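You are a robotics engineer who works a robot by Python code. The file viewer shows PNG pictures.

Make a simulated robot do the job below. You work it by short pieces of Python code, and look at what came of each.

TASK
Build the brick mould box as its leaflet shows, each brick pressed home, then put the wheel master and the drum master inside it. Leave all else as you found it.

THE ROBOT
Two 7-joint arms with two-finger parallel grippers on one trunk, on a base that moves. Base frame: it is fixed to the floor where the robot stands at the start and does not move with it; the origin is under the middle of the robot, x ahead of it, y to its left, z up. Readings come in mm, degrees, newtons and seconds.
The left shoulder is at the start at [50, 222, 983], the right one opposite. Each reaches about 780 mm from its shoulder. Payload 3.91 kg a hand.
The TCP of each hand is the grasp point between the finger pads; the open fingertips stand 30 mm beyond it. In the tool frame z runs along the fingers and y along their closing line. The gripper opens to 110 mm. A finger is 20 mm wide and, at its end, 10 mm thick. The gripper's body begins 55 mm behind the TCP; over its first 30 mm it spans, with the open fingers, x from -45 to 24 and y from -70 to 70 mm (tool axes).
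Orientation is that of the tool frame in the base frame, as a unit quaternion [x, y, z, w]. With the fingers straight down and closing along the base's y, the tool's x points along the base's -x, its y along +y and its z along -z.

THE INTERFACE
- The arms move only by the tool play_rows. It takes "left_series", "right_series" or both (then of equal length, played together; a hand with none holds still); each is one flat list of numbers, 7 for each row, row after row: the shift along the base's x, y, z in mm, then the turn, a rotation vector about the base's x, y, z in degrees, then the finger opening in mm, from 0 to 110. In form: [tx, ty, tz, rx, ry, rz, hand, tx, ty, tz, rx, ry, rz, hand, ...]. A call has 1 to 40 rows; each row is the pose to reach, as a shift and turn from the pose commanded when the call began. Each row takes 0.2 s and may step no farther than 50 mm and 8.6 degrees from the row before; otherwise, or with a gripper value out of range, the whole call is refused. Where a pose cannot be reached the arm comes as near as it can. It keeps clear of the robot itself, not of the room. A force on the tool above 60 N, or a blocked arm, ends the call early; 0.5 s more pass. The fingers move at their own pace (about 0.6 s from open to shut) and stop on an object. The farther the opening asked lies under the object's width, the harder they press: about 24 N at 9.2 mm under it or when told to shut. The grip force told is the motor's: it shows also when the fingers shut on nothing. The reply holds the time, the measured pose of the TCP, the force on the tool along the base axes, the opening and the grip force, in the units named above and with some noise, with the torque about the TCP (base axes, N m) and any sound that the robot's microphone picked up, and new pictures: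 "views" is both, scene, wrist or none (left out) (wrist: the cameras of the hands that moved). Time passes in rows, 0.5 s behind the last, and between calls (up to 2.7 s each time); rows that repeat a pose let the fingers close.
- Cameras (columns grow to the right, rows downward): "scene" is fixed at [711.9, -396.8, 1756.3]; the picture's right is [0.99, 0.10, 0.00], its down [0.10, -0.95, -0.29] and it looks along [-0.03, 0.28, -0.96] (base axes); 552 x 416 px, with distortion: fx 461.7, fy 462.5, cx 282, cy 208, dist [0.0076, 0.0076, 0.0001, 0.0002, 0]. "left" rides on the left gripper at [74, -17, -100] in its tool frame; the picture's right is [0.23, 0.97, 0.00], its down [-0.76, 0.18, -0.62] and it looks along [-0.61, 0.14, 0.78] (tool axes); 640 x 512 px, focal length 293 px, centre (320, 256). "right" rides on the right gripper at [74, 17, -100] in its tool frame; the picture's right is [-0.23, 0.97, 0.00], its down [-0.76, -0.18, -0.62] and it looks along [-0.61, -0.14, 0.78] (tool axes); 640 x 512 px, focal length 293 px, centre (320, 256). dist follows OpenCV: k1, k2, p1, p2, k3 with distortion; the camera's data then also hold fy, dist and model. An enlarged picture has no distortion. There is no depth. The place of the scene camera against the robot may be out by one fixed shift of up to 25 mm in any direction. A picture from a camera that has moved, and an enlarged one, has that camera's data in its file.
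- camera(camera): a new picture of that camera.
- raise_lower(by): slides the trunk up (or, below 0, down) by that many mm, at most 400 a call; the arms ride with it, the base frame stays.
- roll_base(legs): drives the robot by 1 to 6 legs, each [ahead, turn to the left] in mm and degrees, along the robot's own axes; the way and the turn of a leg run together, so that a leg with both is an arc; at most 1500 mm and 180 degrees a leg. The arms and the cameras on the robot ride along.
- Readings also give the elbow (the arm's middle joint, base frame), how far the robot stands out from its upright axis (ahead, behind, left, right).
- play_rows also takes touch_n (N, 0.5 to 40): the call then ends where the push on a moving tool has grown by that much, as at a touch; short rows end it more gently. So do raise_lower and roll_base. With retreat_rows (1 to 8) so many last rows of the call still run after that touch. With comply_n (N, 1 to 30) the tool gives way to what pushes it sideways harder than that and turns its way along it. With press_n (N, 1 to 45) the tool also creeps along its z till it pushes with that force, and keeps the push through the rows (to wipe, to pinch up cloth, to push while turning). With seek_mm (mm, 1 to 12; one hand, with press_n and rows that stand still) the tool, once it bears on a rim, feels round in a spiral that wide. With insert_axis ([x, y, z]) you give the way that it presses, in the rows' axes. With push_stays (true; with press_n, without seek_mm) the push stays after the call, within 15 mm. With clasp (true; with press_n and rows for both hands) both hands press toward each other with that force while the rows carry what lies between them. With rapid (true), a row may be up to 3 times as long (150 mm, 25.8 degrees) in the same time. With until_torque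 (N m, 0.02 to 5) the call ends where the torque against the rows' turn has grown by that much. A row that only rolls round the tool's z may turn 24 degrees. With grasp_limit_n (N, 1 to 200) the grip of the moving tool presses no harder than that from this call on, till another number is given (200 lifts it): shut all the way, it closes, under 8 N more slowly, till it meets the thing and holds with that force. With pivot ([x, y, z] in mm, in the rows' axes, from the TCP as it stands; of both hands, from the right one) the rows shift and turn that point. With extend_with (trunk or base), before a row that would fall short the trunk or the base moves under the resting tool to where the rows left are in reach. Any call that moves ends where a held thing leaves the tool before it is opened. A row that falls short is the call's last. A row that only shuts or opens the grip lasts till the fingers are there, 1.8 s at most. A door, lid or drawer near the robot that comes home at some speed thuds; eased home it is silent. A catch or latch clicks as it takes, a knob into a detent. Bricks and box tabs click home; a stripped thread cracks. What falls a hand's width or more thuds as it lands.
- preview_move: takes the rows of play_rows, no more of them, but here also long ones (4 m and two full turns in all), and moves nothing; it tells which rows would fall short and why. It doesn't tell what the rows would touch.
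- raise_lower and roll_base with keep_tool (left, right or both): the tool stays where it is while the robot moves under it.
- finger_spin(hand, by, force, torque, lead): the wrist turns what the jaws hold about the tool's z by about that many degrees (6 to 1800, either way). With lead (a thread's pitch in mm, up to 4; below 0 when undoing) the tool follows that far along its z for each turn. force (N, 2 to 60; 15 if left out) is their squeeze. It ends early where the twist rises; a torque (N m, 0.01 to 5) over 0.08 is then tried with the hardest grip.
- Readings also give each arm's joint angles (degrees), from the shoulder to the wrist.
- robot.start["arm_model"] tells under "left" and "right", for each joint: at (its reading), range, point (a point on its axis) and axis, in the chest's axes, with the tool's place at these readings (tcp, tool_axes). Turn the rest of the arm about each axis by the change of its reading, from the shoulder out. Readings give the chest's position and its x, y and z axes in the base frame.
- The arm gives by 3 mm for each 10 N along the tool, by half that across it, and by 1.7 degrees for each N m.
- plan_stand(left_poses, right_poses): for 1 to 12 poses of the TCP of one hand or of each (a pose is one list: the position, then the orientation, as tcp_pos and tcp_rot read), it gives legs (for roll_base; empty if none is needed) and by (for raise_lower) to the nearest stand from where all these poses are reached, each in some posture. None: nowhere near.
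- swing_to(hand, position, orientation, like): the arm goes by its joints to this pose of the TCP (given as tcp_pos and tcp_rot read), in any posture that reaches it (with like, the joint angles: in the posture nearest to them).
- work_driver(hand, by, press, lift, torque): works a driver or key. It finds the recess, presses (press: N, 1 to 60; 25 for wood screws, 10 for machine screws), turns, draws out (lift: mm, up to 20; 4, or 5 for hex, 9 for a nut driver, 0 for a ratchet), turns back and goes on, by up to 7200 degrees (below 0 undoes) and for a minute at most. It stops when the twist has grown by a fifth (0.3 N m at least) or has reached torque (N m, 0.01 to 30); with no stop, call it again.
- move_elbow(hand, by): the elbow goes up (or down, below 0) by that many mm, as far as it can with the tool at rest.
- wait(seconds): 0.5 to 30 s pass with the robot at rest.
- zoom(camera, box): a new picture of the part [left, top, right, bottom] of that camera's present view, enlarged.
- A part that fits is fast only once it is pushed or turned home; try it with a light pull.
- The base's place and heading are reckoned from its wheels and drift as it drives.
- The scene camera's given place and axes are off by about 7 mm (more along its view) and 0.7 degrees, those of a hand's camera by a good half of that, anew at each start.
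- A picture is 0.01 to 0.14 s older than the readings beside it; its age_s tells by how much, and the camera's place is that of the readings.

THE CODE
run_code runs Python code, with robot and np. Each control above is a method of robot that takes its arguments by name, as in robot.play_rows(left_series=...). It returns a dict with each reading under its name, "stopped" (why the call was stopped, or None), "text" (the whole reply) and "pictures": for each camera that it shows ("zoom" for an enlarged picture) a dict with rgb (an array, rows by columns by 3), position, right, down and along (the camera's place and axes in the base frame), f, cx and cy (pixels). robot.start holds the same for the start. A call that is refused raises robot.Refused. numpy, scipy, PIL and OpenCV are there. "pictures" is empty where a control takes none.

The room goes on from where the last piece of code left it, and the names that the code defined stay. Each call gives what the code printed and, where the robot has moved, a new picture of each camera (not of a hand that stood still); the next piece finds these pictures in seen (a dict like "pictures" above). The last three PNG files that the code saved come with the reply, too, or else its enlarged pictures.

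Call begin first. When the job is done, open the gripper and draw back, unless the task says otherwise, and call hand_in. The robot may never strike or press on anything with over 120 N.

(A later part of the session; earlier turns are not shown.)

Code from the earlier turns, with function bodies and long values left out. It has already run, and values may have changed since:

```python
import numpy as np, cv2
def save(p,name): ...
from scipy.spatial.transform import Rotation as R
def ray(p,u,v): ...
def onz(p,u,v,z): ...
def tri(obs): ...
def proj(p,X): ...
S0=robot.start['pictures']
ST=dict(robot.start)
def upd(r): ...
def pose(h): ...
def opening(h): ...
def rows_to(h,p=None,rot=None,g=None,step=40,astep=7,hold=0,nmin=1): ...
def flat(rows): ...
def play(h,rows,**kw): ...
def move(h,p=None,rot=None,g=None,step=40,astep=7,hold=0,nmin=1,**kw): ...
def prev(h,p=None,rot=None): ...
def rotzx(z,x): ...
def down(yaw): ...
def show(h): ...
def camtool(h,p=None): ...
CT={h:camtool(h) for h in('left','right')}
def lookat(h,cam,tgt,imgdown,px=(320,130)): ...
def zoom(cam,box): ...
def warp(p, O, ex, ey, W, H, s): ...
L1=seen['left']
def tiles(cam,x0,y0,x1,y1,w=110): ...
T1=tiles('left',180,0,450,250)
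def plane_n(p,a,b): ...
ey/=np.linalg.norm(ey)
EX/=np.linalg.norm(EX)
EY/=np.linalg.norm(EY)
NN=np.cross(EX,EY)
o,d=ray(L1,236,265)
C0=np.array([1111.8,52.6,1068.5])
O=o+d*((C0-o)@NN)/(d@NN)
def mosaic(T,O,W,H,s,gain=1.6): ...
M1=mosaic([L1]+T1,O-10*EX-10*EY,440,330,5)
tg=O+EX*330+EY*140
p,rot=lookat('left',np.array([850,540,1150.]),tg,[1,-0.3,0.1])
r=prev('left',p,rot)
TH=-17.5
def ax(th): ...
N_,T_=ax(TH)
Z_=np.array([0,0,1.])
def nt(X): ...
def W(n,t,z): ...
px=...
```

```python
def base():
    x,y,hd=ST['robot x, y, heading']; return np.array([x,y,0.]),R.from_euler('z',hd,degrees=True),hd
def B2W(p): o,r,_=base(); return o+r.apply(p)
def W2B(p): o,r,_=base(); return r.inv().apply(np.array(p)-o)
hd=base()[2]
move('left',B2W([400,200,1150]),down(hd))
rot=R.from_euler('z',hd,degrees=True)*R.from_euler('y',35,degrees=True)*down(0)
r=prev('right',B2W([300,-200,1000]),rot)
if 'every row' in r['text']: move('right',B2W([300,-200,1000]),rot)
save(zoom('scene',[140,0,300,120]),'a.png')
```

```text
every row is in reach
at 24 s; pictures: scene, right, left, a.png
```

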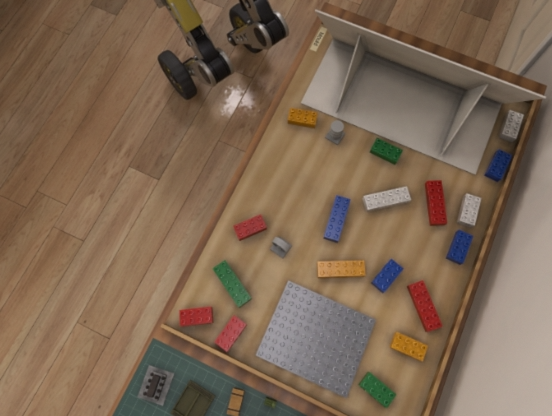

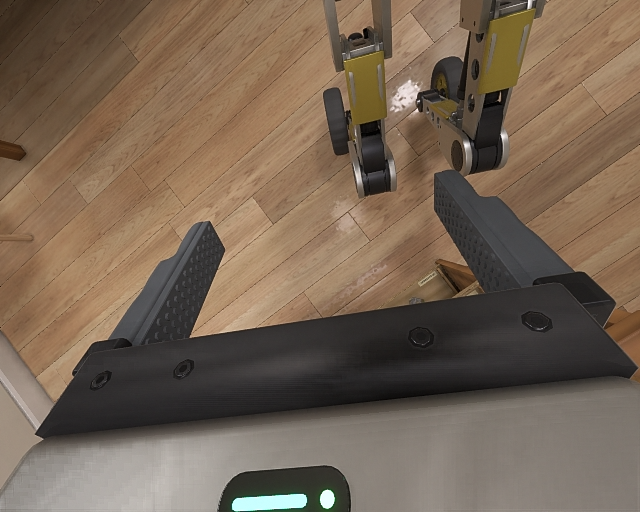

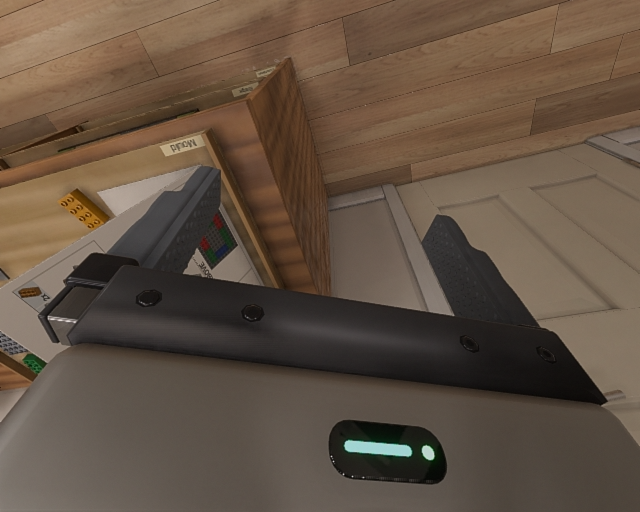

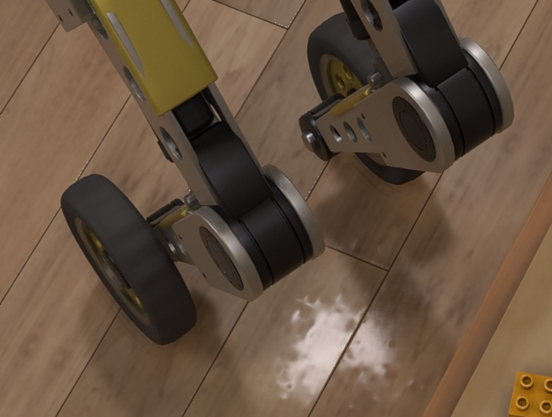

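```python
for a,b in [((214,67),(375,178)),((268,32),(481,153)),((177,75),(336,122))]:
    X,e=tri([(seen['scene'],*a),(seen['right'],*b)]);print(W2B(X),e)
print('table corner',[nt(onz(seen['left'],247,99,z)) for z in (770,785)], nt(onz(seen['left'],0,167,780)), 'foot',nt(onz(seen['left'],289,57,0)),'wall',nt(onz(seen['left'],330,197,0)),nt(onz(seen['left'],385,186,0)))
print(ST['stands out'])
for hdg in (0,):
  for n,t in ((936,-200),(1000,-160),(1030,25),(1030,-60)):
    for h in('left','right'):
      r=robot.plan_stand(**{h+'_poses':[list(W(n,t,815))+list(down(TH).as_quat())]})
      if r['legs'] is None: print(h,n,t,None);continue
      x,y,a=ST['robot x, y, heading']
      for d,tn in r['legs']:
        x+=d*np.cos(np.radians(a+tn/2));y+=d*np.sin(np.radians(a+tn/2));a+=tn
      print(h,n,t,nt(np.array([x,y,0])),a-TH,r['by'])
```

```text
[ 166.27 -122.39  381.66] [6.7, 6.7]
[164.66 116.14 384.28] [14.0, 14.0]
[-109.16 -184.17   50.22] [1.4, 1.4]
table corner [array([566.92, 649.62, 770.  ]), array([565.23, 653.61, 785.  ])] [548.6  215.45 780.  ] foot [570.85 643.75   0.  ] wall [1138.12  647.71    0.  ] [1151.95  903.83    0.  ]
[467.0, 293.0, 426.0, 491.0]
left 936 -200 [ 206.52 -204.86    0.  ] -58.599999999999994 0.0
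right 936 -200 [212.11 -37.21   0.  ] 61.400000000000006 0.0
left 1000 -160 None
right 1000 -160 None
left 1030 25 None
right 1030 25 None
left 1030 -60 None
right 1030 -60 None
at 24 s; pictures: scene
```

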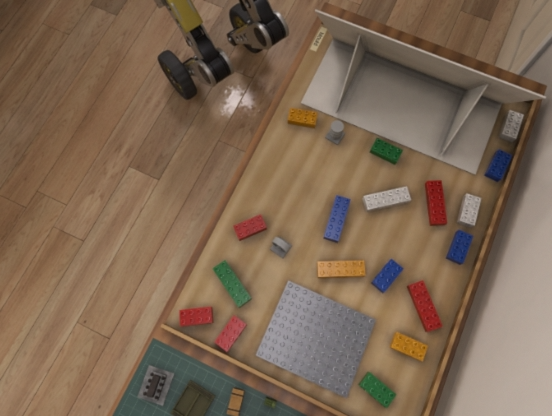

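```python
print([nt(onz(seen['right'],*uv,0)) for uv in [(25,153),(33,238),(0,372),(40,410)]])
hd=base()[2]
move('right',B2W([380,-200,1130]),down(hd))
r=upd(robot.roll_base(legs=[[-130,0],[0,TH-90-hd]]))
o,_,hd=base(); print(nt(o),hd)
r=upd(robot.roll_base(legs=[[nt(o)[1]+80,0],[0,90]]))
o,_,hd=base(); print(nt(o),hd,r['stopped'])
```

```text
[array([-862.28, -409.21,    0.  ]), array([-573.89, -634.27,    0.  ]), array([ -237.94, -1205.55,     0.  ]), array([   19.15, -1158.77,     0.  ])]
[ 21.42 831.95   0.  ] -106.7
[  26.99 -102.22    0.  ] -17.9 None
at 39 s; pictures: scene, right, left
```

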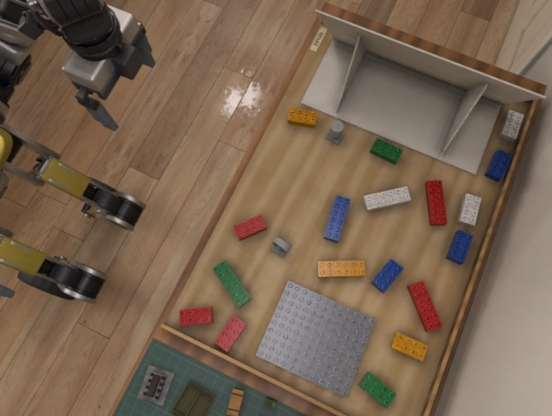

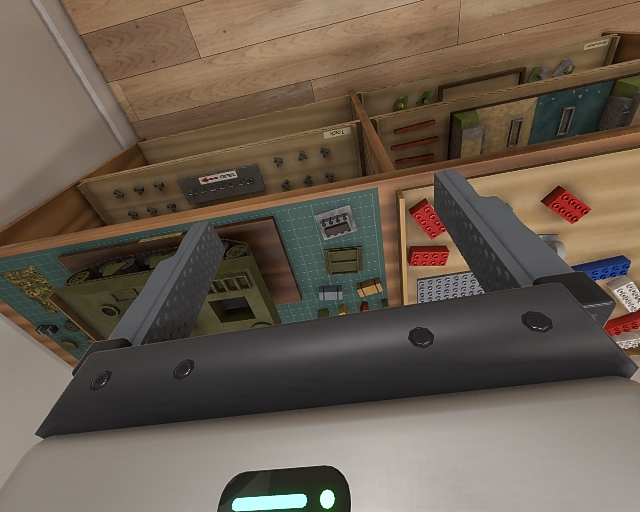

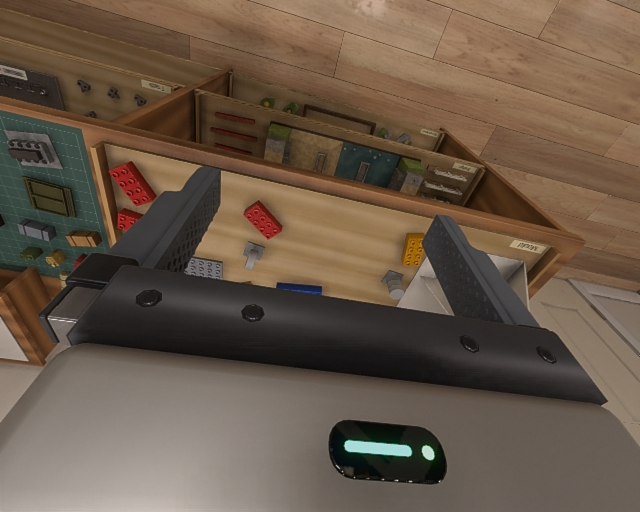

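```python
Rr,Ll=seen['right'],seen['left']
for nme,a,b in [('r4a',(566,204),(264,219)),('r4b',(428,218),(132,183)),('traycorner',(397,191),(92,146)),('foot mid',(354,92),(231,69)),('foot L',(603,33),(441,129)),('mat corner',(378,187),(79,130))]:
    X,e=tri([(Rr,*a),(Ll,*b)]);print(nme,nt(X),e)
for uv in [(0,97),(300,166),(585,240)]: print(nt(onz(Ll,*uv,775)))
for uv in [(0,246),(320,184),(640,127)]: print(nt(onz(Rr,*uv,775)))
```

```text
r4a [642.69  41.25 809.29] [2.1, 2.1]
r4b [ 618.77 -172.2   810.58] [0.2, 0.2]
traycorner [ 563.65 -217.84  810.99] [4.9, 4.9]
foot mid [ 556.04 -211.56   -4.21] [0.1, 0.1]
foot L [583.11 633.18 -15.14] [0.3, 0.3]
mat corner [ 554.91 -244.01  793.51] [1.4, 1.4]
[ 539.87 -357.25  775.  ]
[546.22  86.81 775.  ]
[571.33 663.27 775.  ]
[ 512.86 -962.95  775.  ]
[ 534.8 -334.5  775. ]
[558.97 139.69 775.  ]
at 39 s; pictures: none, as the robot has not moved
```

```python
r=upd(robot.roll_base(legs=[[205,0]])); o,_,hd=base(); print(nt(o),hd,r['stopped'])
r=upd(robot.roll_base(legs=[[0,TH+72-hd]])); o,_,hd=base(); print(nt(o),hd,r['stopped']); print(ST['stands out'])
```

```text
[228.46 -99.4    0.  ] -17.5 None
[ 227.4  -104.66    0.  ] 54.3 None
[450.0, 293.0, 426.0, 449.0]
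at 44 s; pictures: scene, right, left
```

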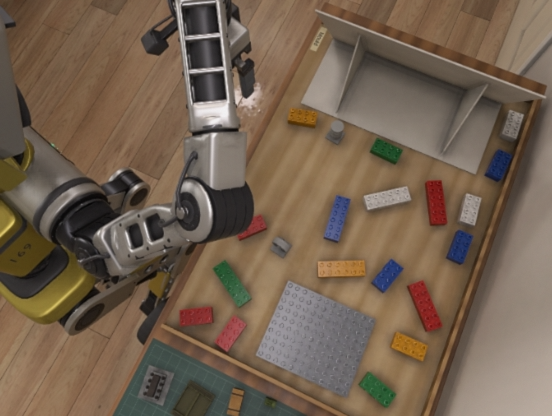

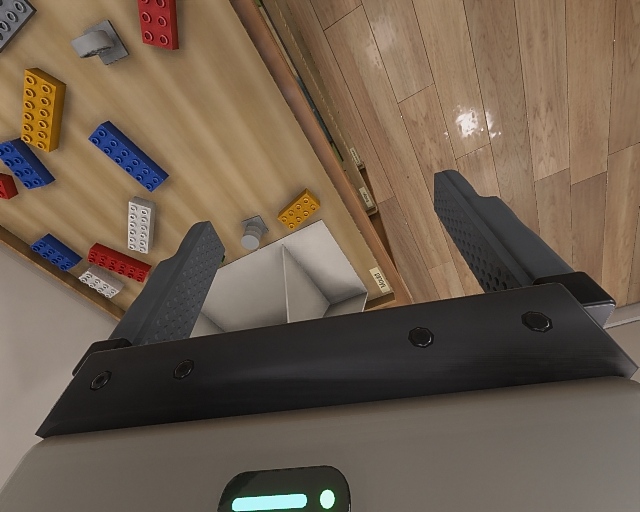

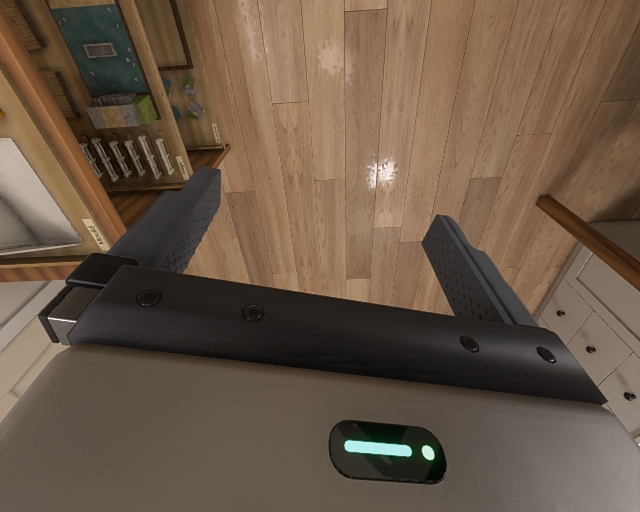

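```python
rot=R.from_euler('z',TH+90,degrees=True)*R.from_euler('y',45,degrees=True)*down(0)
r=prev('right',W(530,170,1080),rot)
if 'every row' in r['text']: move('right',W(530,170,1080),rot)
show('right')
```

```text
right hand would fall short: row 4, 5, 6, 7 (row 4: joint 3, 6 at its end (1 is at the shoulder); short by 5.0 mm and 4.0 degrees; the last pose is in reach with the trunk moved by 100.0 mm; with extend_with the robot looks for a place from which the rows are in reach)
right pos [ 571.9   25.  1129.1] z [-0. -0. -1.] x [-0.59 -0.81  0.  ] F [-0.2, -0.6, -0.1] open 110.2 ff 0.1 j [147.5, 35.1, -109.2, 80.7, -46.3, 113.0, -133.1]
at 44 s; pictures: scene
```

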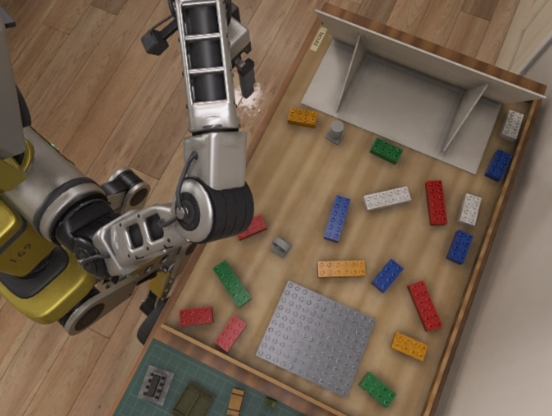

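```python
rot=R.from_euler('z',TH+90,degrees=True)*R.from_euler('y',38,degrees=True)*down(0)
r=prev('right',W(530,170,990),rot)
if 'every row' in r['text']: move('right',W(530,170,990),rot)
show('right')
```

```text
every row is in reach
right pos [555.8   2.2 989.1] z [-0.19 -0.59 -0.79] x [-0.23 -0.75  0.61] F [-0.4, 0.4, 0.6] open 110.2 ff 0.0 j [136.6, 28.0, -128.9, 88.7, -32.6, 115.5, -152.6]
at 46 s; pictures: scene, right
```

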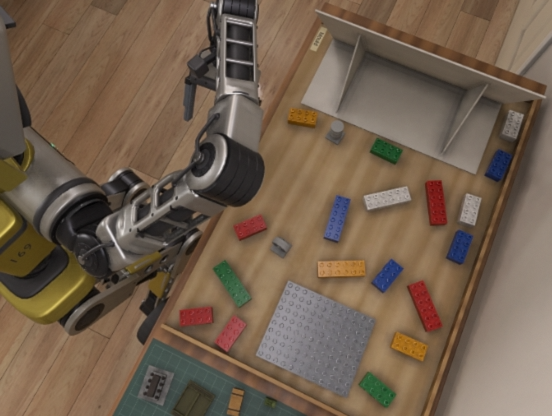

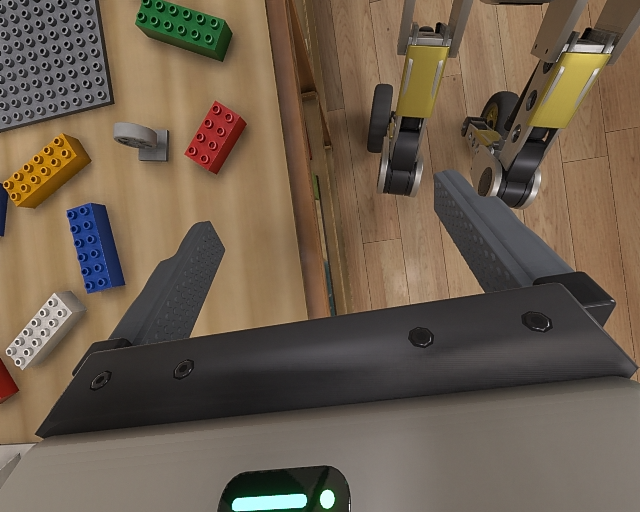

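```python
Rr=seen['right']
print('wheel',nt(onz(Rr,369,140,100)),'knee',nt(onz(Rr,378,180,380)),'edge',[nt(onz(Rr,*uv,z)) for uv,z in [((285,0),790),((328,315),790),((327,140),500),((341,300),500),((331,110),0)]])
print(nt(np.array(ST['right_elbow'])))
```

```text
wheel [ 417.67 -183.72  100.  ] knee [439.1   15.36 380.  ] edge [array([ 543.28, -112.24,  790.  ]), array([558.43, 239.43, 790.  ]), array([538.42, -62.26, 500.  ]), array([568.97, 271.52, 500.  ]), array([ 526.62, -361.62,    0.  ])]
[ 633.74   23.25 1168.8 ]
at 46 s; pictures: none, as the robot has not moved
```

```python
rot=down(TH+45)
r=prev('right',W(760,-20,1000),rot)
if 'every row' in r['text']:
    move('right',W(760,-20,1000),rot)
    r=upd(robot.roll_base(legs=[[130,0]])); o,_,hd=base(); print(nt(o),hd,r['stopped'])
show('right');print(nt(np.array(ST['right_elbow'])))
```

```text
right hand would fall short: row 6, 7, 8, 9 (row 6: joint 1, 3, 6 at its end (1 is at the shoulder); short by 24.0 mm and 4.0 degrees; another posture of the arm reaches the last pose; with extend_with the robot looks for a place from which the rows are in reach)
right pos [555.8   2.2 989.1] z [-0.19 -0.59 -0.79] x [-0.23 -0.75  0.61] F [-0.4, 0.4, 0.6] open 110.2 ff 0.0 j [136.6, 28.0, -128.9, 88.7, -32.6, 115.5, -152.6]
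[ 633.74   23.25 1168.8 ]
at 46 s; pictures: scene
```

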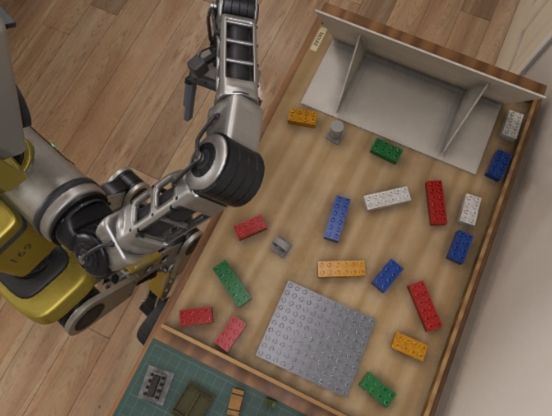

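```python
from scipy.optimize import least_squares
AM=robot.start['arm_model']
def fk(h,q,pts=False):
    m=AM[h];M=np.eye(3);t=np.zeros(3);P=[]
    for i in range(7):
        a=np.array(m['axis'][i]);a=a/np.linalg.norm(a);p=np.array(m['point'][i])
        P.append(M@p+t)
        Ri=R.from_rotvec(a*np.radians(q[i]-m['at'][i])).as_matrix()
        t=M@(p-Ri@p)+t;M=M@Ri
    tcp=M@np.array(m['tcp'])+t; A=M@np.array(m['tool_axes']).T
    return (tcp,A,np.array(P)) if pts else (tcp,A)
def chest(): return np.array(ST['chest position']),np.array(ST['chest axes']).T
def fkw(h,q,ch=None):
    c,C=ch or chest(); p,A,P=fk(h,q,True); return c+C@p,C@A,c+P@C.T
print(fkw('right',ST['right_joint angles'])[0],pose('right')[0])
def ik(h,p,rot,q0,ch=None,w=0.02,margin=3):
    c,C=ch or chest(); pl=C.T@(np.array(p)-c); Al=C.T@rot.as_matrix()
    rg=np.array(AM[h]['range']); lo,hi=rg[:,0]+margin,rg[:,1]-margin
    q0=np.clip(q0,lo+1e-3,hi-1e-3)
    def f(q):
        t,A=fk(h,q); return np.r_[t-pl,np.degrees(R.from_matrix(A@Al.T).as_rotvec())*3,w*(q-q0)]
    s=least_squares(f,q0,bounds=(lo,hi),max_nfev=60)
    return s.x,np.linalg.norm(s.fun[:6])
rng=np.random.default_rng(0)
rg=np.array(AM['right']['range'])
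def sols(h,p,rot,n=14,ch=None):
    out=[]
    for i in range(n):
        q,e=ik(h,p,rot,rng.uniform(rg[:,0],rg[:,1]),ch=ch,w=0.002)
        if e<1: out.append(q)
    return out
c,C=chest(); chF=(c+C@np.array([130,0,0]),C)
for tg,yaw in [((856,-122,830),0),((856,-122,830),-90)]:
    print(tg,yaw)
    for q in sorted(sols('right',W(*tg),down(TH+yaw),24,chF),key=lambda q:q[0]): print(np.round(q),nt(fkw('right',q,chF)[2][3]))
```

```text
[555.89   2.51 988.33] [555.8   2.2 989.1]
(856, -122, 830) 0
[  73.  144.  -83.  107.  -78.   83. -145.] [ 609.63 -269.05 1052.24]
[  73.  144.  -83.  107.  -78.   83. -145.] [ 609.63 -269.05 1052.24]
[ 82. 143. -83. 107.  97. -91.  36.] [ 611.47 -275.46 1014.99]
[ 88.  38.  83. 107.  89.  99. 107.] [755.88 145.26 976.38]
[ 92. 142. -83. 107.  91. -99.  37.] [ 615.63 -275.66  975.5 ]
[ 109.  140.  -83.  107.   81. -112.   36.] [ 626.59 -262.29  914.84]
[ 113.   36.   83.  107. -106.  -79.  -71.] [ 743.53  138.85 1071.67]
[ 125.   35.   84.  107. -114.  -68.  -67.] [ 732.14  119.63 1118.17]
[131.  34.  84. 107.  61.  64. 116.] [ 726.08  107.57 1137.34]
[136.  34.  85. 107.  57.  60. 118.] [ 719.87   94.37 1154.19]
[ 146.   33.   86.  107. -133.  -53.  -55.] [ 707.63   66.29 1180.92]
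[ 152.   33.   86.  107. -139.  -50.  -51.] [ 700.75   49.46 1192.8 ]
[167.  32.  88. 107.  21.  43. 145.] [ 679.65   -6.07 1217.02]
(856, -122, 830) -90
[  72.   40.   83.  107.   98.  111. -163.] [756.77 129.24 918.02]
[ 72. 144. -83. 107. 103. -83. 125.] [ 609.71 -268.79 1053.07]
[ 72. 144. -83. 107. 103. -83. 125.] [ 609.71 -268.8  1053.05]
[  78.   39.   83.  107.  -85. -107.   17.] [757.07 136.5  937.75]
[ 80. 143. -83. 107.  98. -89. 126.] [ 610.98 -274.48 1023.54]
[ 81. 143. -83. 107. -82.  89. -54.] [ 611.14 -274.76 1021.26]
[ 102.  141.  -83.  107.   85. -107.  126.] [ 621.67 -269.63  938.78]
[ 109.  140.  -83.  107.   81. -112.  126.] [ 626.7  -262.23  914.84]
[ 113.   36.   83.  107.   74.   78. -160.] [ 743.25  138.48 1072.98]
[ 138.   34.   85.  107.   55.   59. -150.] [ 717.54   89.22 1159.9 ]
[ 144.   33.   85.  107.   50.   55. -147.] [ 710.92   74.05 1174.5 ]
[ 164.   32.   88.  107.   26.   44. -129.] [ 684.31    6.61 1213.19]
at 46 s; pictures: none, as the robot has not moved
```

```python
H='right'
move(H,W(620,170,990),down(TH+45))
show(H)
r=upd(robot.move_elbow(hand=H,by=-100)); show(H); print(nt(np.array(ST['right_elbow'])))
r=prev(H,W(830,-120,960),down(TH))
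```

```text
right pos [642.8 -22.3 990.6] z [-0.   -0.01 -1.  ] x [-0.89 -0.46  0.  ] F [0.5, 0.1, -0.7] open 110.2 ff 0.1 j [147.1, 55.1, -125.0, 103.4, -57.8, 98.2, -112.2]
right pos [642.7 -22.5 990.8] z [-0.   -0.01 -1.  ] x [-0.89 -0.46  0.  ] F [0.7, -0.3, 0.5] open 110.2 ff 0.1 j [115.0, 59.4, -82.7, 103.1, -69.3, 114.9, -103.8]
[ 737.27  -59.03 1051.9 ]
right hand would fall short: row 4, 5, 6, 7, 8, 9, 10 (row 4: joint 1, 6 at its end (1 is at the shoulder); short by 8.0 mm and 1.0 degrees; another posture of the arm reaches the last pose; with extend_with the robot looks for a place from which the rows are in reach)
at 50 s; pictures: scene, right
```

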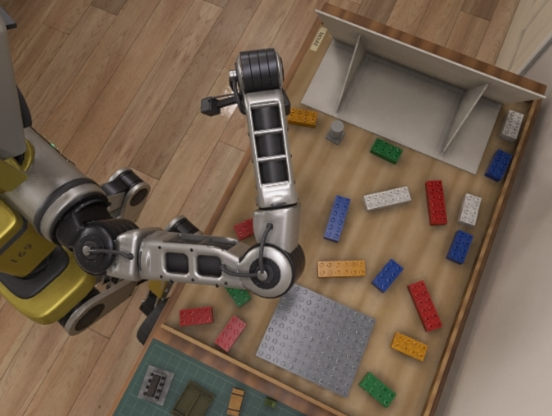

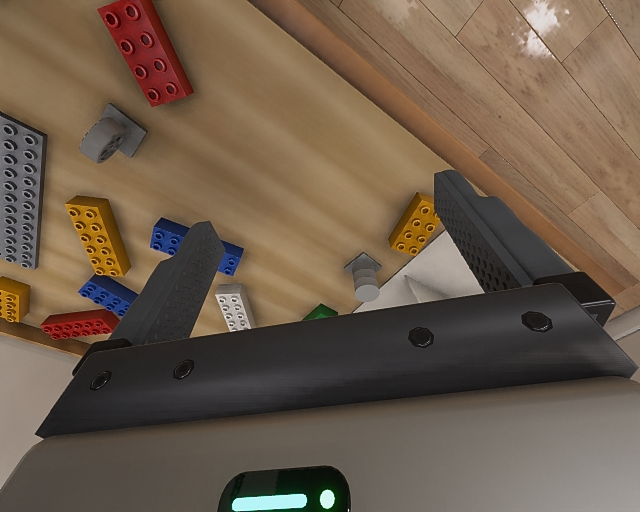

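```python
r=upd(robot.raise_lower(by=110)); print(ST['chest position'],ST['trunk travel left (down, up)'],ST['robot x, y, heading'])
move(H,W(700,120,950),down(TH+30)); show(H); print(nt(np.array(ST['right_elbow'])))
r=prev(H,W(830,-120,950),down(TH))
```

```text
[186.6, -167.6, 1093.3] [-335.0, 148.0] [185.4, -168.2, 54.3]
right pos [704.2 -95.4 947.4] z [ 0.  0. -1.] x [-0.98 -0.22 -0.  ] F [-0.4, -0.7, -0.2] open 110.2 ff 0.1 j [99.3, 82.4, -91.2, 115.0, -85.6, 96.7, -105.6]
[ 751.91 -161.99 1102.3 ]
every row is in reach
at 54 s; pictures: scene, right, left
```

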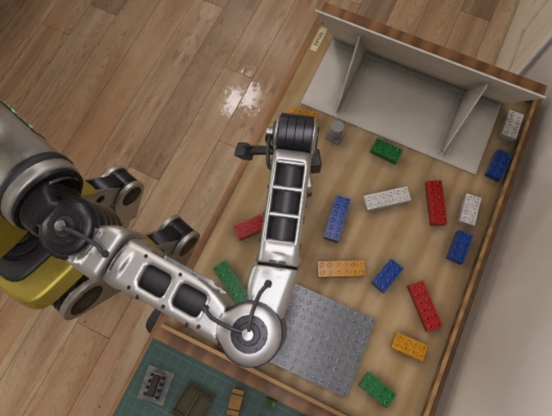

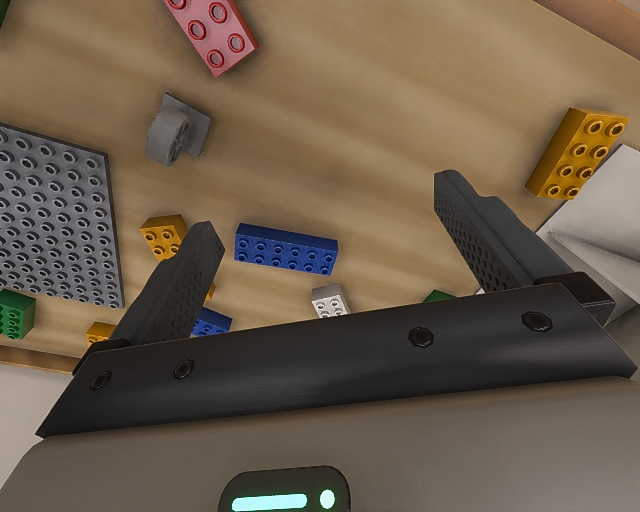

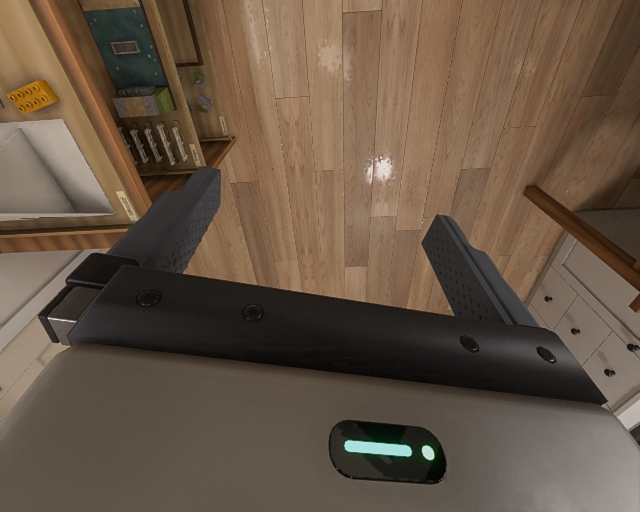

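```python
move(H,W(830,-120,930),down(TH)); show(H); print(nt(np.array(ST['right_elbow'])))
for i in range(6):
    r=upd(robot.wait(seconds=0.5)); 
    pc=robot.camera(camera=H)
    print(r['right_tcp_pos'],r['right_tcp_rot'],r['chest position'],pc['pictures'][H]['position'],np.round(pc['pictures'][H]['along']*100,2))
print(pc.keys()); print(pc['text'])
z=robot.zoom(camera=H,box=[200,20,400,180]); print(z.keys()); print({k:v for k,v in z['pictures']['zoom'].items() if k!='rgb'}); save(z['pictures']['zoom'],'a.png')
```

```text
right pos [ 752.4 -365.7  933.2] z [-0.  0. -1.] x [-0.95  0.3   0.  ] F [0.1, -0.7, -0.5] open 110.2 ff 0.1 j [95.1, 124.1, -86.3, 108.7, -90.0, 98.4, -123.6]
[ 651.16 -347.58 1078.7 ]
[752.2, -365.9, 933.4] [0.153, 0.988, 0.001, -0.001] [186.0, -167.4, 1093.7] [ 687.9 -326.4 1032.8] [ 53.46 -31.78 -78.31]
[752.2, -365.7, 933.4] [0.153, 0.988, 0.001, -0.001] [186.1, -167.4, 1093.7] [ 687.9 -326.3 1032.8] [ 53.47 -31.74 -78.31]
[752.2, -365.7, 933.5] [0.153, 0.988, 0.001, -0.001] [186.1, -167.4, 1093.7] [ 687.9 -326.2 1032.8] [ 53.48 -31.73 -78.31]
[752.2, -365.7, 933.4] [0.153, 0.988, 0.001, -0.001] [186.1, -167.4, 1093.7] [ 687.9 -326.2 1032.8] [ 53.47 -31.74 -78.31]
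[752.2, -365.7, 933.4] [0.153, 0.988, 0.001, -0.001] [186.1, -167.4, 1093.7] [ 687.9 -326.2 1032.8] [ 53.47 -31.74 -78.32]
[752.2, -365.7, 933.4] [0.153, 0.988, 0.001, -0.001] [186.1, -167.4, 1093.7] [ 687.9 -326.3 1032.8] [ 53.47 -31.75 -78.32]
dict_keys(['stopped', 'text', 'taken', 'pictures'])
taken
dict_keys(['stopped', 'text', '3.20 times; it has an f, cx and cy of its own', 'pictures'])
{'position': array([ 687.9, -326.3, 1032.8]), 'right': array([0.51, 0.86, 0.  ]), 'down': array([ 0.67, -0.4 ,  0.62]), 'along': array([ 0.53, -0.32, -0.78]), 'f': 938.2, 'cx': 384.0, 'cy': 755.2, 'age_s': 0.029}
at 59 s; pictures: scene, right, a.png
```

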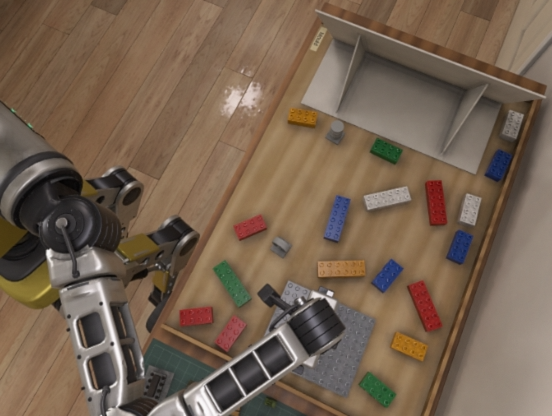

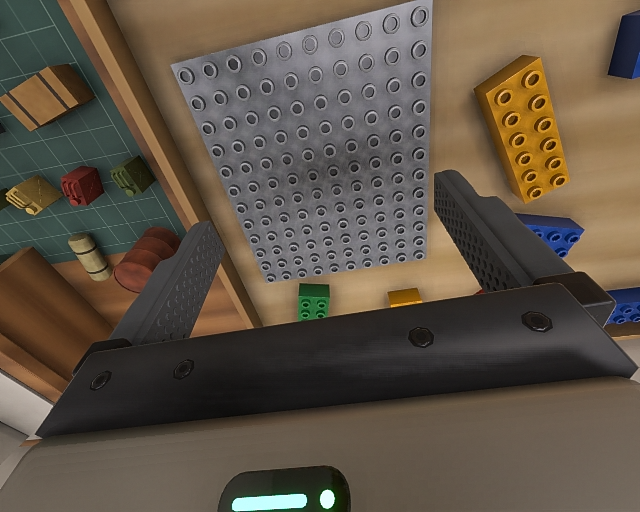

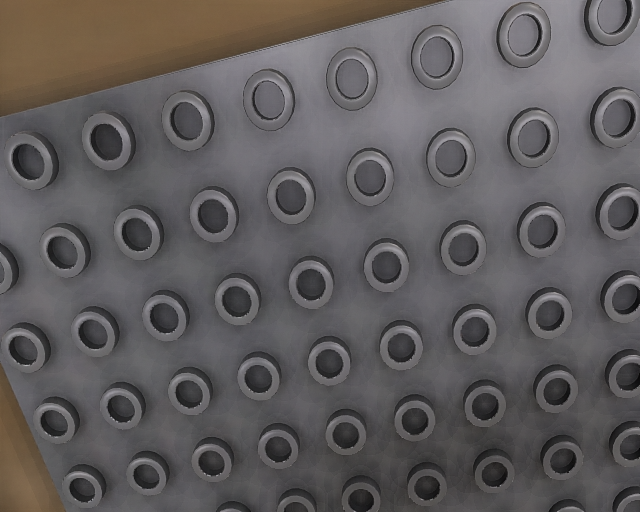

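```python
from scipy import ndimage as ndi
def rect(p,c,ex,ey,w,h,s):
    # view of the plane through c, centred, w x h mm, s px/mm ; column->ex,row->ey
    return warp(p,np.array(c)-ex*w/2-ey*h/2,ex,ey,w,h,s)
def ringscore(im,s,radii=(4.65,3.1)):
    g=np.log(im.astype(np.float32).sum(2)+30)
    g=cv2.GaussianBlur(g,(0,0),0.12*s)
    gx=cv2.Sobel(g,cv2.CV_32F,1,0);gy=cv2.Sobel(g,cv2.CV_32F,0,1)
    mag=np.hypot(gx,gy)+1e-6; wgt=mag/(mag+np.percentile(mag,75)+0.02)
    c2=wgt*(gx*gx-gy*gy)/mag**2; s2=wgt*2*gx*gy/mag**2
    k=int(5.5*s); y,x=np.mgrid[-k:k+1,-k:k+1]; r=np.hypot(x,y)/s; a=np.arctan2(y,x)
    K=sum(np.exp(-0.5*((r-R0)/0.13)**2)/R0 for R0 in radii); K/=K.sum()
    return cv2.filter2D(c2,-1,(K*np.cos(2*a)).astype(np.float32))+cv2.filter2D(s2,-1,(K*np.sin(2*a)).astype(np.float32))
def peaks(sc,s,thr,m=None):
    mx=ndi.maximum_filter(sc,size=int(8*s))
    ok=(sc==mx)&(sc>thr)
    if m is not None: ok&=ndi.minimum_filter(m,size=int(10*s))
    ok[:2]=ok[-2:]=False;ok[:,:2]=ok[:,-2:]=False
    out=[]
    for y,x in zip(*np.nonzero(ok)):
        dx=0.5*(sc[y,x-1]-sc[y,x+1])/(sc[y,x-1]-2*sc[y,x]+sc[y,x+1]-1e-9);dy=0.5*(sc[y-1,x]-sc[y+1,x])/(sc[y-1,x]-2*sc[y,x]+sc[y+1,x]-1e-9)
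        out.append((x+dx,y+dy,sc[y,x]))
    return np.array(out).reshape(-1,3)
zz=zoom(H,[150,0,470,256])
zz3=z['pictures']['zoom']
s=8
im,m=rect(zz3,W(810,-120,800),-T_,-N_,150,120,s)
for ro in (4.3,4.5,4.7,4.9,5.1):
    print(ro,[round(float(np.median(np.sort(peaks(ringscore(im,s,(ro,ri)),s,0.1,m)[:,2])[-25:])),3) for ri in (2.7,2.9,3.1,3.3,3.5)])
sc=ringscore(im,s);pk=peaks(sc,s,0.25,m)
v=im.copy()
for x,y,q in pk:
    for r0 in (4.65,3.1): cv2.circle(v,(int(x*16),int(y*16)),int(r0*s*16),(255,0,0),1,cv2.LINE_AA,4)
save(v,'a.png')
from scipy.spatial import cKDTree
d,_=cKDTree(pk[:,:2]).query(pk[:,:2],2);print(np.median(d[:,1])/s,pk[:,2])
```

```text
4.3 [0.531, 0.545, 0.535, 0.557, 0.524]
4.5 [0.527, 0.566, 0.546, 0.569, 0.552]
4.7 [0.521, 0.575, 0.597, 0.655, 0.598]
4.9 [0.536, 0.576, 0.701, 0.763, 0.702]
5.1 [0.53, 0.584, 0.701, 0.757, 0.689]
17.3792763496586 [0.51 0.51 0.5  0.55 0.52 0.51 0.52 0.54 0.55 0.57 0.57 0.54 0.54 0.55 0.55 0.57 0.59 0.58 0.6  0.58 0.55 0.56 0.59 0.59 0.64 0.66 0.63 0.61 0.57 0.57 0.56
 0.64 0.64 0.61 0.58 0.57]
at 59 s; pictures: a.png
```

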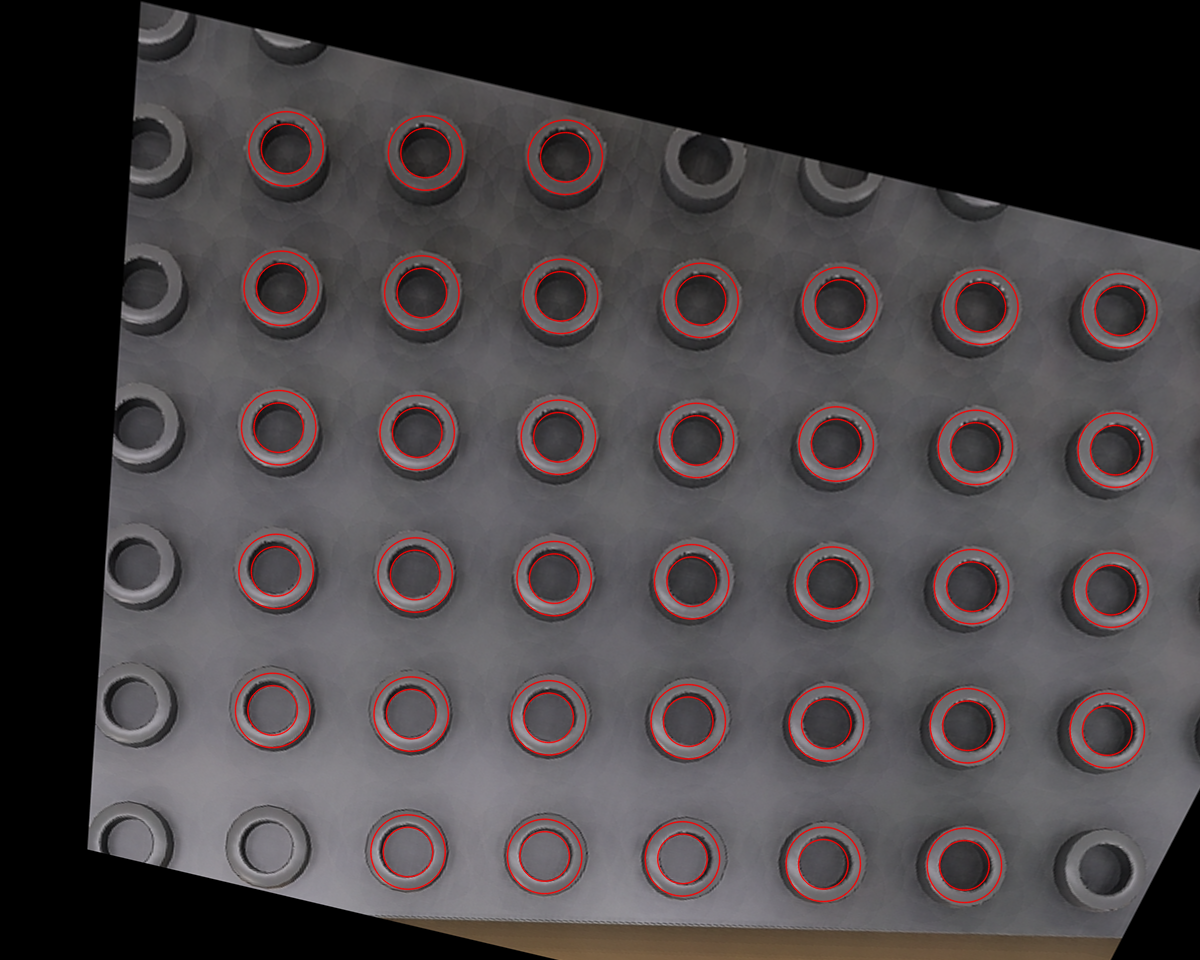

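```python
c0=np.array([74,17,-100.]); 
_r=np.array([-0.2282,0.9736,0]); 
# exact nominal camera axes in the tool frame, from the start picture
M0=R.from_quat(robot.start['right_tcp_rot']).as_matrix()
a_=np.arctan2(17,74); 
Rz=R.from_euler('z',a_).as_matrix(); 
tl=np.radians(38.5)
A0=Rz@np.array([[0,-np.cos(tl),-np.sin(tl)],[1,0,0],[0,-np.sin(tl),np.cos(tl)]])
print(A0,CT['right'][1],np.degrees(R.from_matrix(A0.T@CT['right'][1]).as_rotvec()))
VIEWS=[]
def grab():
    upd(robot.wait(seconds=0.5))
    full=robot.camera(camera=H)['pictures'][H]
    zs=[zoom(H,b) for b in ([130,0,330,160],[310,0,510,160],[220,140,440,316])]
    return dict(full=full,zs=zs,pos=np.array(ST[H+'_tcp_pos']),quat=np.array(ST[H+'_tcp_rot']),q=ST[H+'_joint angles'])
VIEWS.append(grab())
for (n,t,z_,yaw) in [(850,-120,890,0),(850,-120,990,0),(856,-140,920,45),(856,-140,920,90),(856,-100,920,-45),(856,-100,920,-90),(870,-120,920,-135)]:
    r=prev(H,W(n,t,z_),down(TH+yaw))
    if 'every row' in r['text']:
        move(H,W(n,t,z_),down(TH+yaw)); VIEWS.append(grab()); print(nt(pose(H)[0]),ST[H+'_joint angles'],nt(np.array(ST['right_elbow'])))
```

```text
[[-0.22 -0.76 -0.61]
 [ 0.97 -0.18 -0.14]
 [ 0.   -0.62  0.78]] [[-0.23 -0.76 -0.61]
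 [ 0.97 -0.18 -0.14]
 [-0.   -0.62  0.78]] [-0.06 -0.16  0.21]
every row is in reach
[ 850.61 -119.86  889.5 ] [93.7, 121.4, -94.3, 103.0, -92.0, 89.4, -126.5] [ 664.1  -339.09 1083.8 ]
every row is in reach
[ 849.14 -116.87  988.2 ] [86.1, 119.4, -72.1, 100.9, -85.1, 103.9, -125.7] [ 672.25 -330.34 1109.5 ]
right hand would fall short: row 7 (row 7: joint 7 at its end (1 is at the shoulder); short by 4.0 mm and 3.0 degrees; another posture of the arm reaches the last pose; with extend_with the robot looks for a place from which the rows are in reach)
right hand would fall short: row 7, 8, 9, 10, 11, 12, 13 (row 7: joint 7 at its end (1 is at the shoulder); short by 3.0 mm and 4.0 degrees; another posture of the arm reaches the last pose; with extend_with the robot looks for a place from which the rows are in reach)
every row is in reach
[ 856.26 -101.52  923.  ] [79.2, 118.1, -81.3, 101.2, -85.4, 88.5, -79.7] [ 677.14 -323.24 1119.8 ]
every row is in reach
[857.44 -98.63 918.5 ] [76.1, 118.4, -79.9, 101.3, -84.2, 86.4, -34.8] [ 677.94 -324.46 1124.2 ]
every row is in reach
[ 869.36 -120.14  920.4 ] [77.3, 119.7, -81.5, 98.1, -84.3, 86.6, 5.3] [ 672.32 -329.58 1125.4 ]
at 69 s; pictures: scene, right, 147_zoom.png, 148_zoom.png, 149_zoom.png
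```

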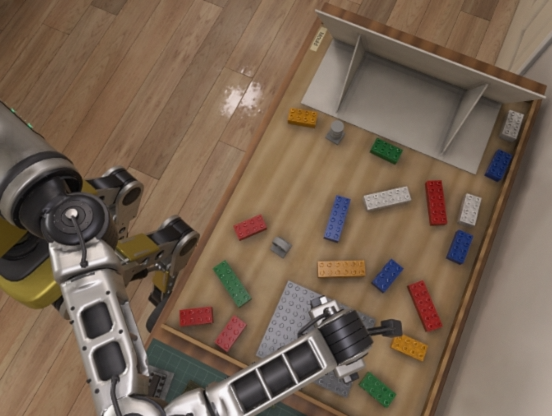

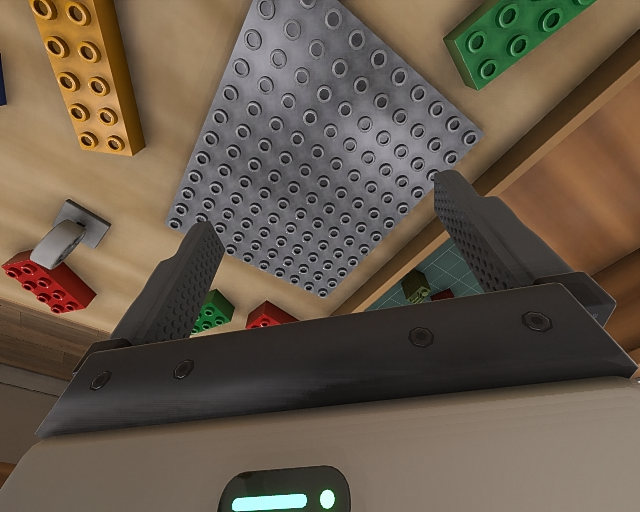

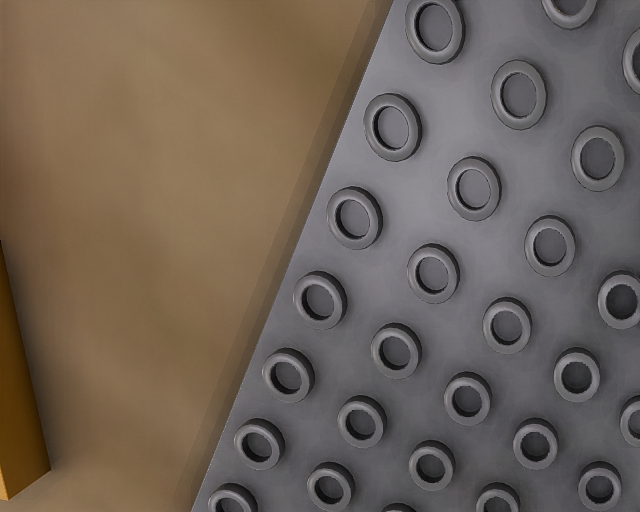

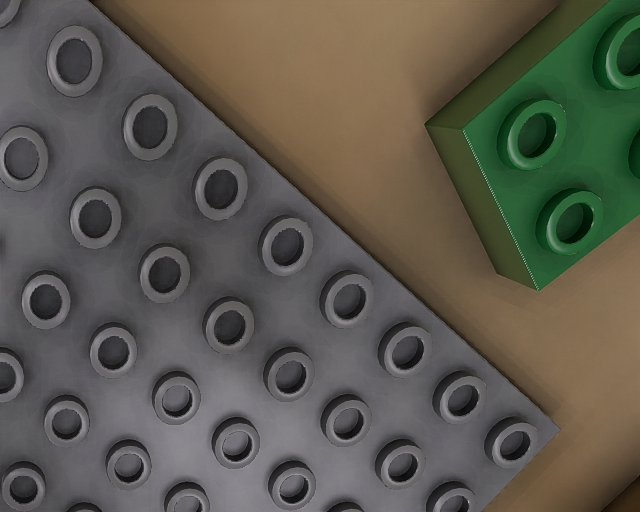

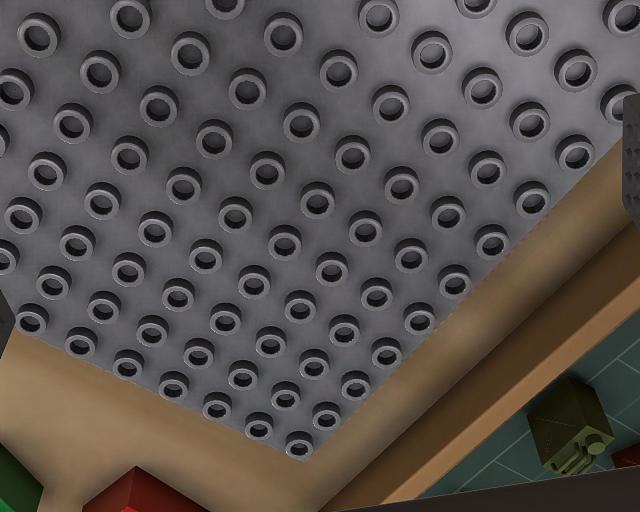

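```python
ims=[]
for V in VIEWS:
    im,m=rect(V['full'],W(860,-118,812),-T_,-N_,240,260,2)
    cv2.line(im,(240,0),(240,520),(255,0,0),1);cv2.line(im,(0,260),(480,260),(255,0,0),1)
    ims.append(im)
save(np.vstack([np.hstack(ims[:3]),np.hstack(ims[3:6])]),'a.png')
```

```text
at 69 s; pictures: a.png
```

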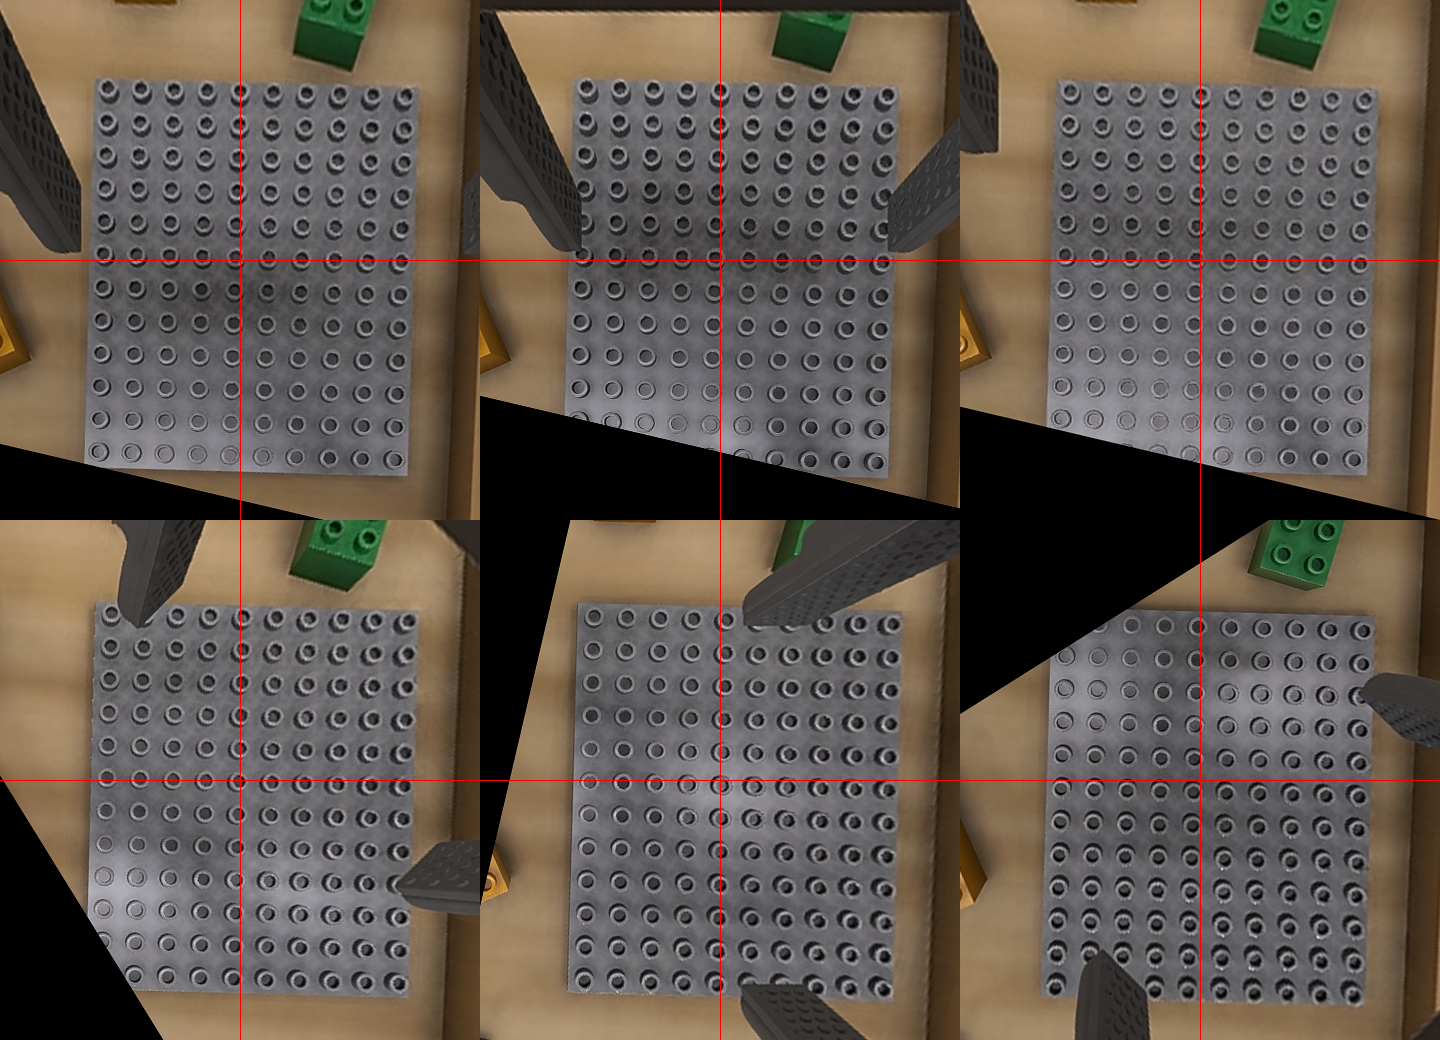

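```python
def camM(p): return np.stack([p['right'],p['down'],p['along']],1)
def ortho(M):
    U,_,Vt=np.linalg.svd(M);return U@Vt
def detect(p,c,ex,ey,w,h,s=7,thr=0.45,radii=(4.65,3.1)):
    im,m=rect(p,c,ex,ey,w,h,s)
    if m.sum()<100: return np.zeros((0,3)),np.zeros(0)
    pk=peaks(ringscore(im,s,radii),s,thr,m)
    X=np.array(c)-ex*w/2-ey*h/2+pk[:,:1]/s*ex+pk[:,1:2]/s*ey
    return X,pk[:,2]
OBS=[]
pc=W(851.5,-124,812);pu,pv=ax(TH-1.6)
for V in VIEWS:
    ids=[];xy=[]
    for p in V['zs']:
        X,q=detect(p,pc,-T_,-N_,190,220,radii=(4.8,3.2))
        for x in X:
            a=(x-pc)@pu/16.5+5.5;b=(x-pc)@pv/16.5+4.5
            if 0<=round(a)<12 and 0<=round(b)<10 and abs(a-round(a))<0.3 and abs(b-round(b))<0.3:
                d=np.linalg.solve(camM(p),x-p['position']); ids.append((round(a)-5.5,round(b)-4.5)); xy.append(d[:2]/d[2])
    OBS.append((np.array(ids),np.array(xy),V['zs'][0]['position'],ortho(camM(V['zs'][0]))));print(len(ids))
def resid(x,fixp=None):
    dc,dr,pp,pr,pitch=x[:3],x[3:6],x[6:9],x[9:12],(fixp or x[12]);out=[]
    Rp=R.from_rotvec(pr).as_matrix();Rd=R.from_rotvec(dr).as_matrix()
    for ids,xy,o,M in OBS:
        X=pp+(np.c_[ids*pitch,np.zeros(len(ids))])@Rp.T
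        Y=(X-(o+M@dc))@(M@Rd)
        out.append(((Y[:,:2]/Y[:,2:]-xy)*Y[:,2:]).ravel())
    return out
x0=np.r_[np.zeros(6),pc,0,0,np.radians(TH-1.6),16.3]
for fp in (None,16.0):
    s_=least_squares(lambda x:np.concatenate(resid(x,fp)),x0,loss='soft_l1',f_scale=0.3,x_scale=np.r_[1,1,1,.01,.01,.01,1,1,1,.01,.01,.01,.1])
    x=s_.x;print(fp,'dc',x[:3],'dr',np.degrees(x[3:6]),'plate',nt(x[6:9]),np.degrees(x[9:12]),x[12]);print([ (np.round(r.reshape(-1,2).mean(0),2).tolist(),round(float(r.std()),2)) for r in resid(x,fp)])
```

```text
120
96
117
99
105
0
Traceback (most recent call last):
  File "code31", line 32, in <module>
    s_=least_squares(lambda x:np.concatenate(resid(x,fp)),x0,loss='soft_l1',f_scale=0.3,x_scale=np.r_[1,1,1,.01,.01,.01,1,1,1,.01,.01,.01,.1])
  File "code31", line 32, in <lambda>
    s_=least_squares(lambda x:np.concatenate(resid(x,fp)),x0,loss='soft_l1',f_scale=0.3,x_scale=np.r_[1,1,1,.01,.01,.01,1,1,1,.01,.01,.01,.1])
                                             ~~~~~^^^^^^
  File "code31", line 26, in resid
    X=pp+(np.c_[ids*pitch,np.zeros(len(ids))])@Rp.T
         ~~~~~~~~~~~~~~~~~~~~~~~~~~~~~~~~~~~~~^~~~~
ValueError: matmul: Input operand 1 has a mismatch in its core dimension 0, with gufunc signature (n?,k),(k,m?)->(n?,m?) (size 3 is different from 2)
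at 69 s; pictures: none, as the robot has not moved
```

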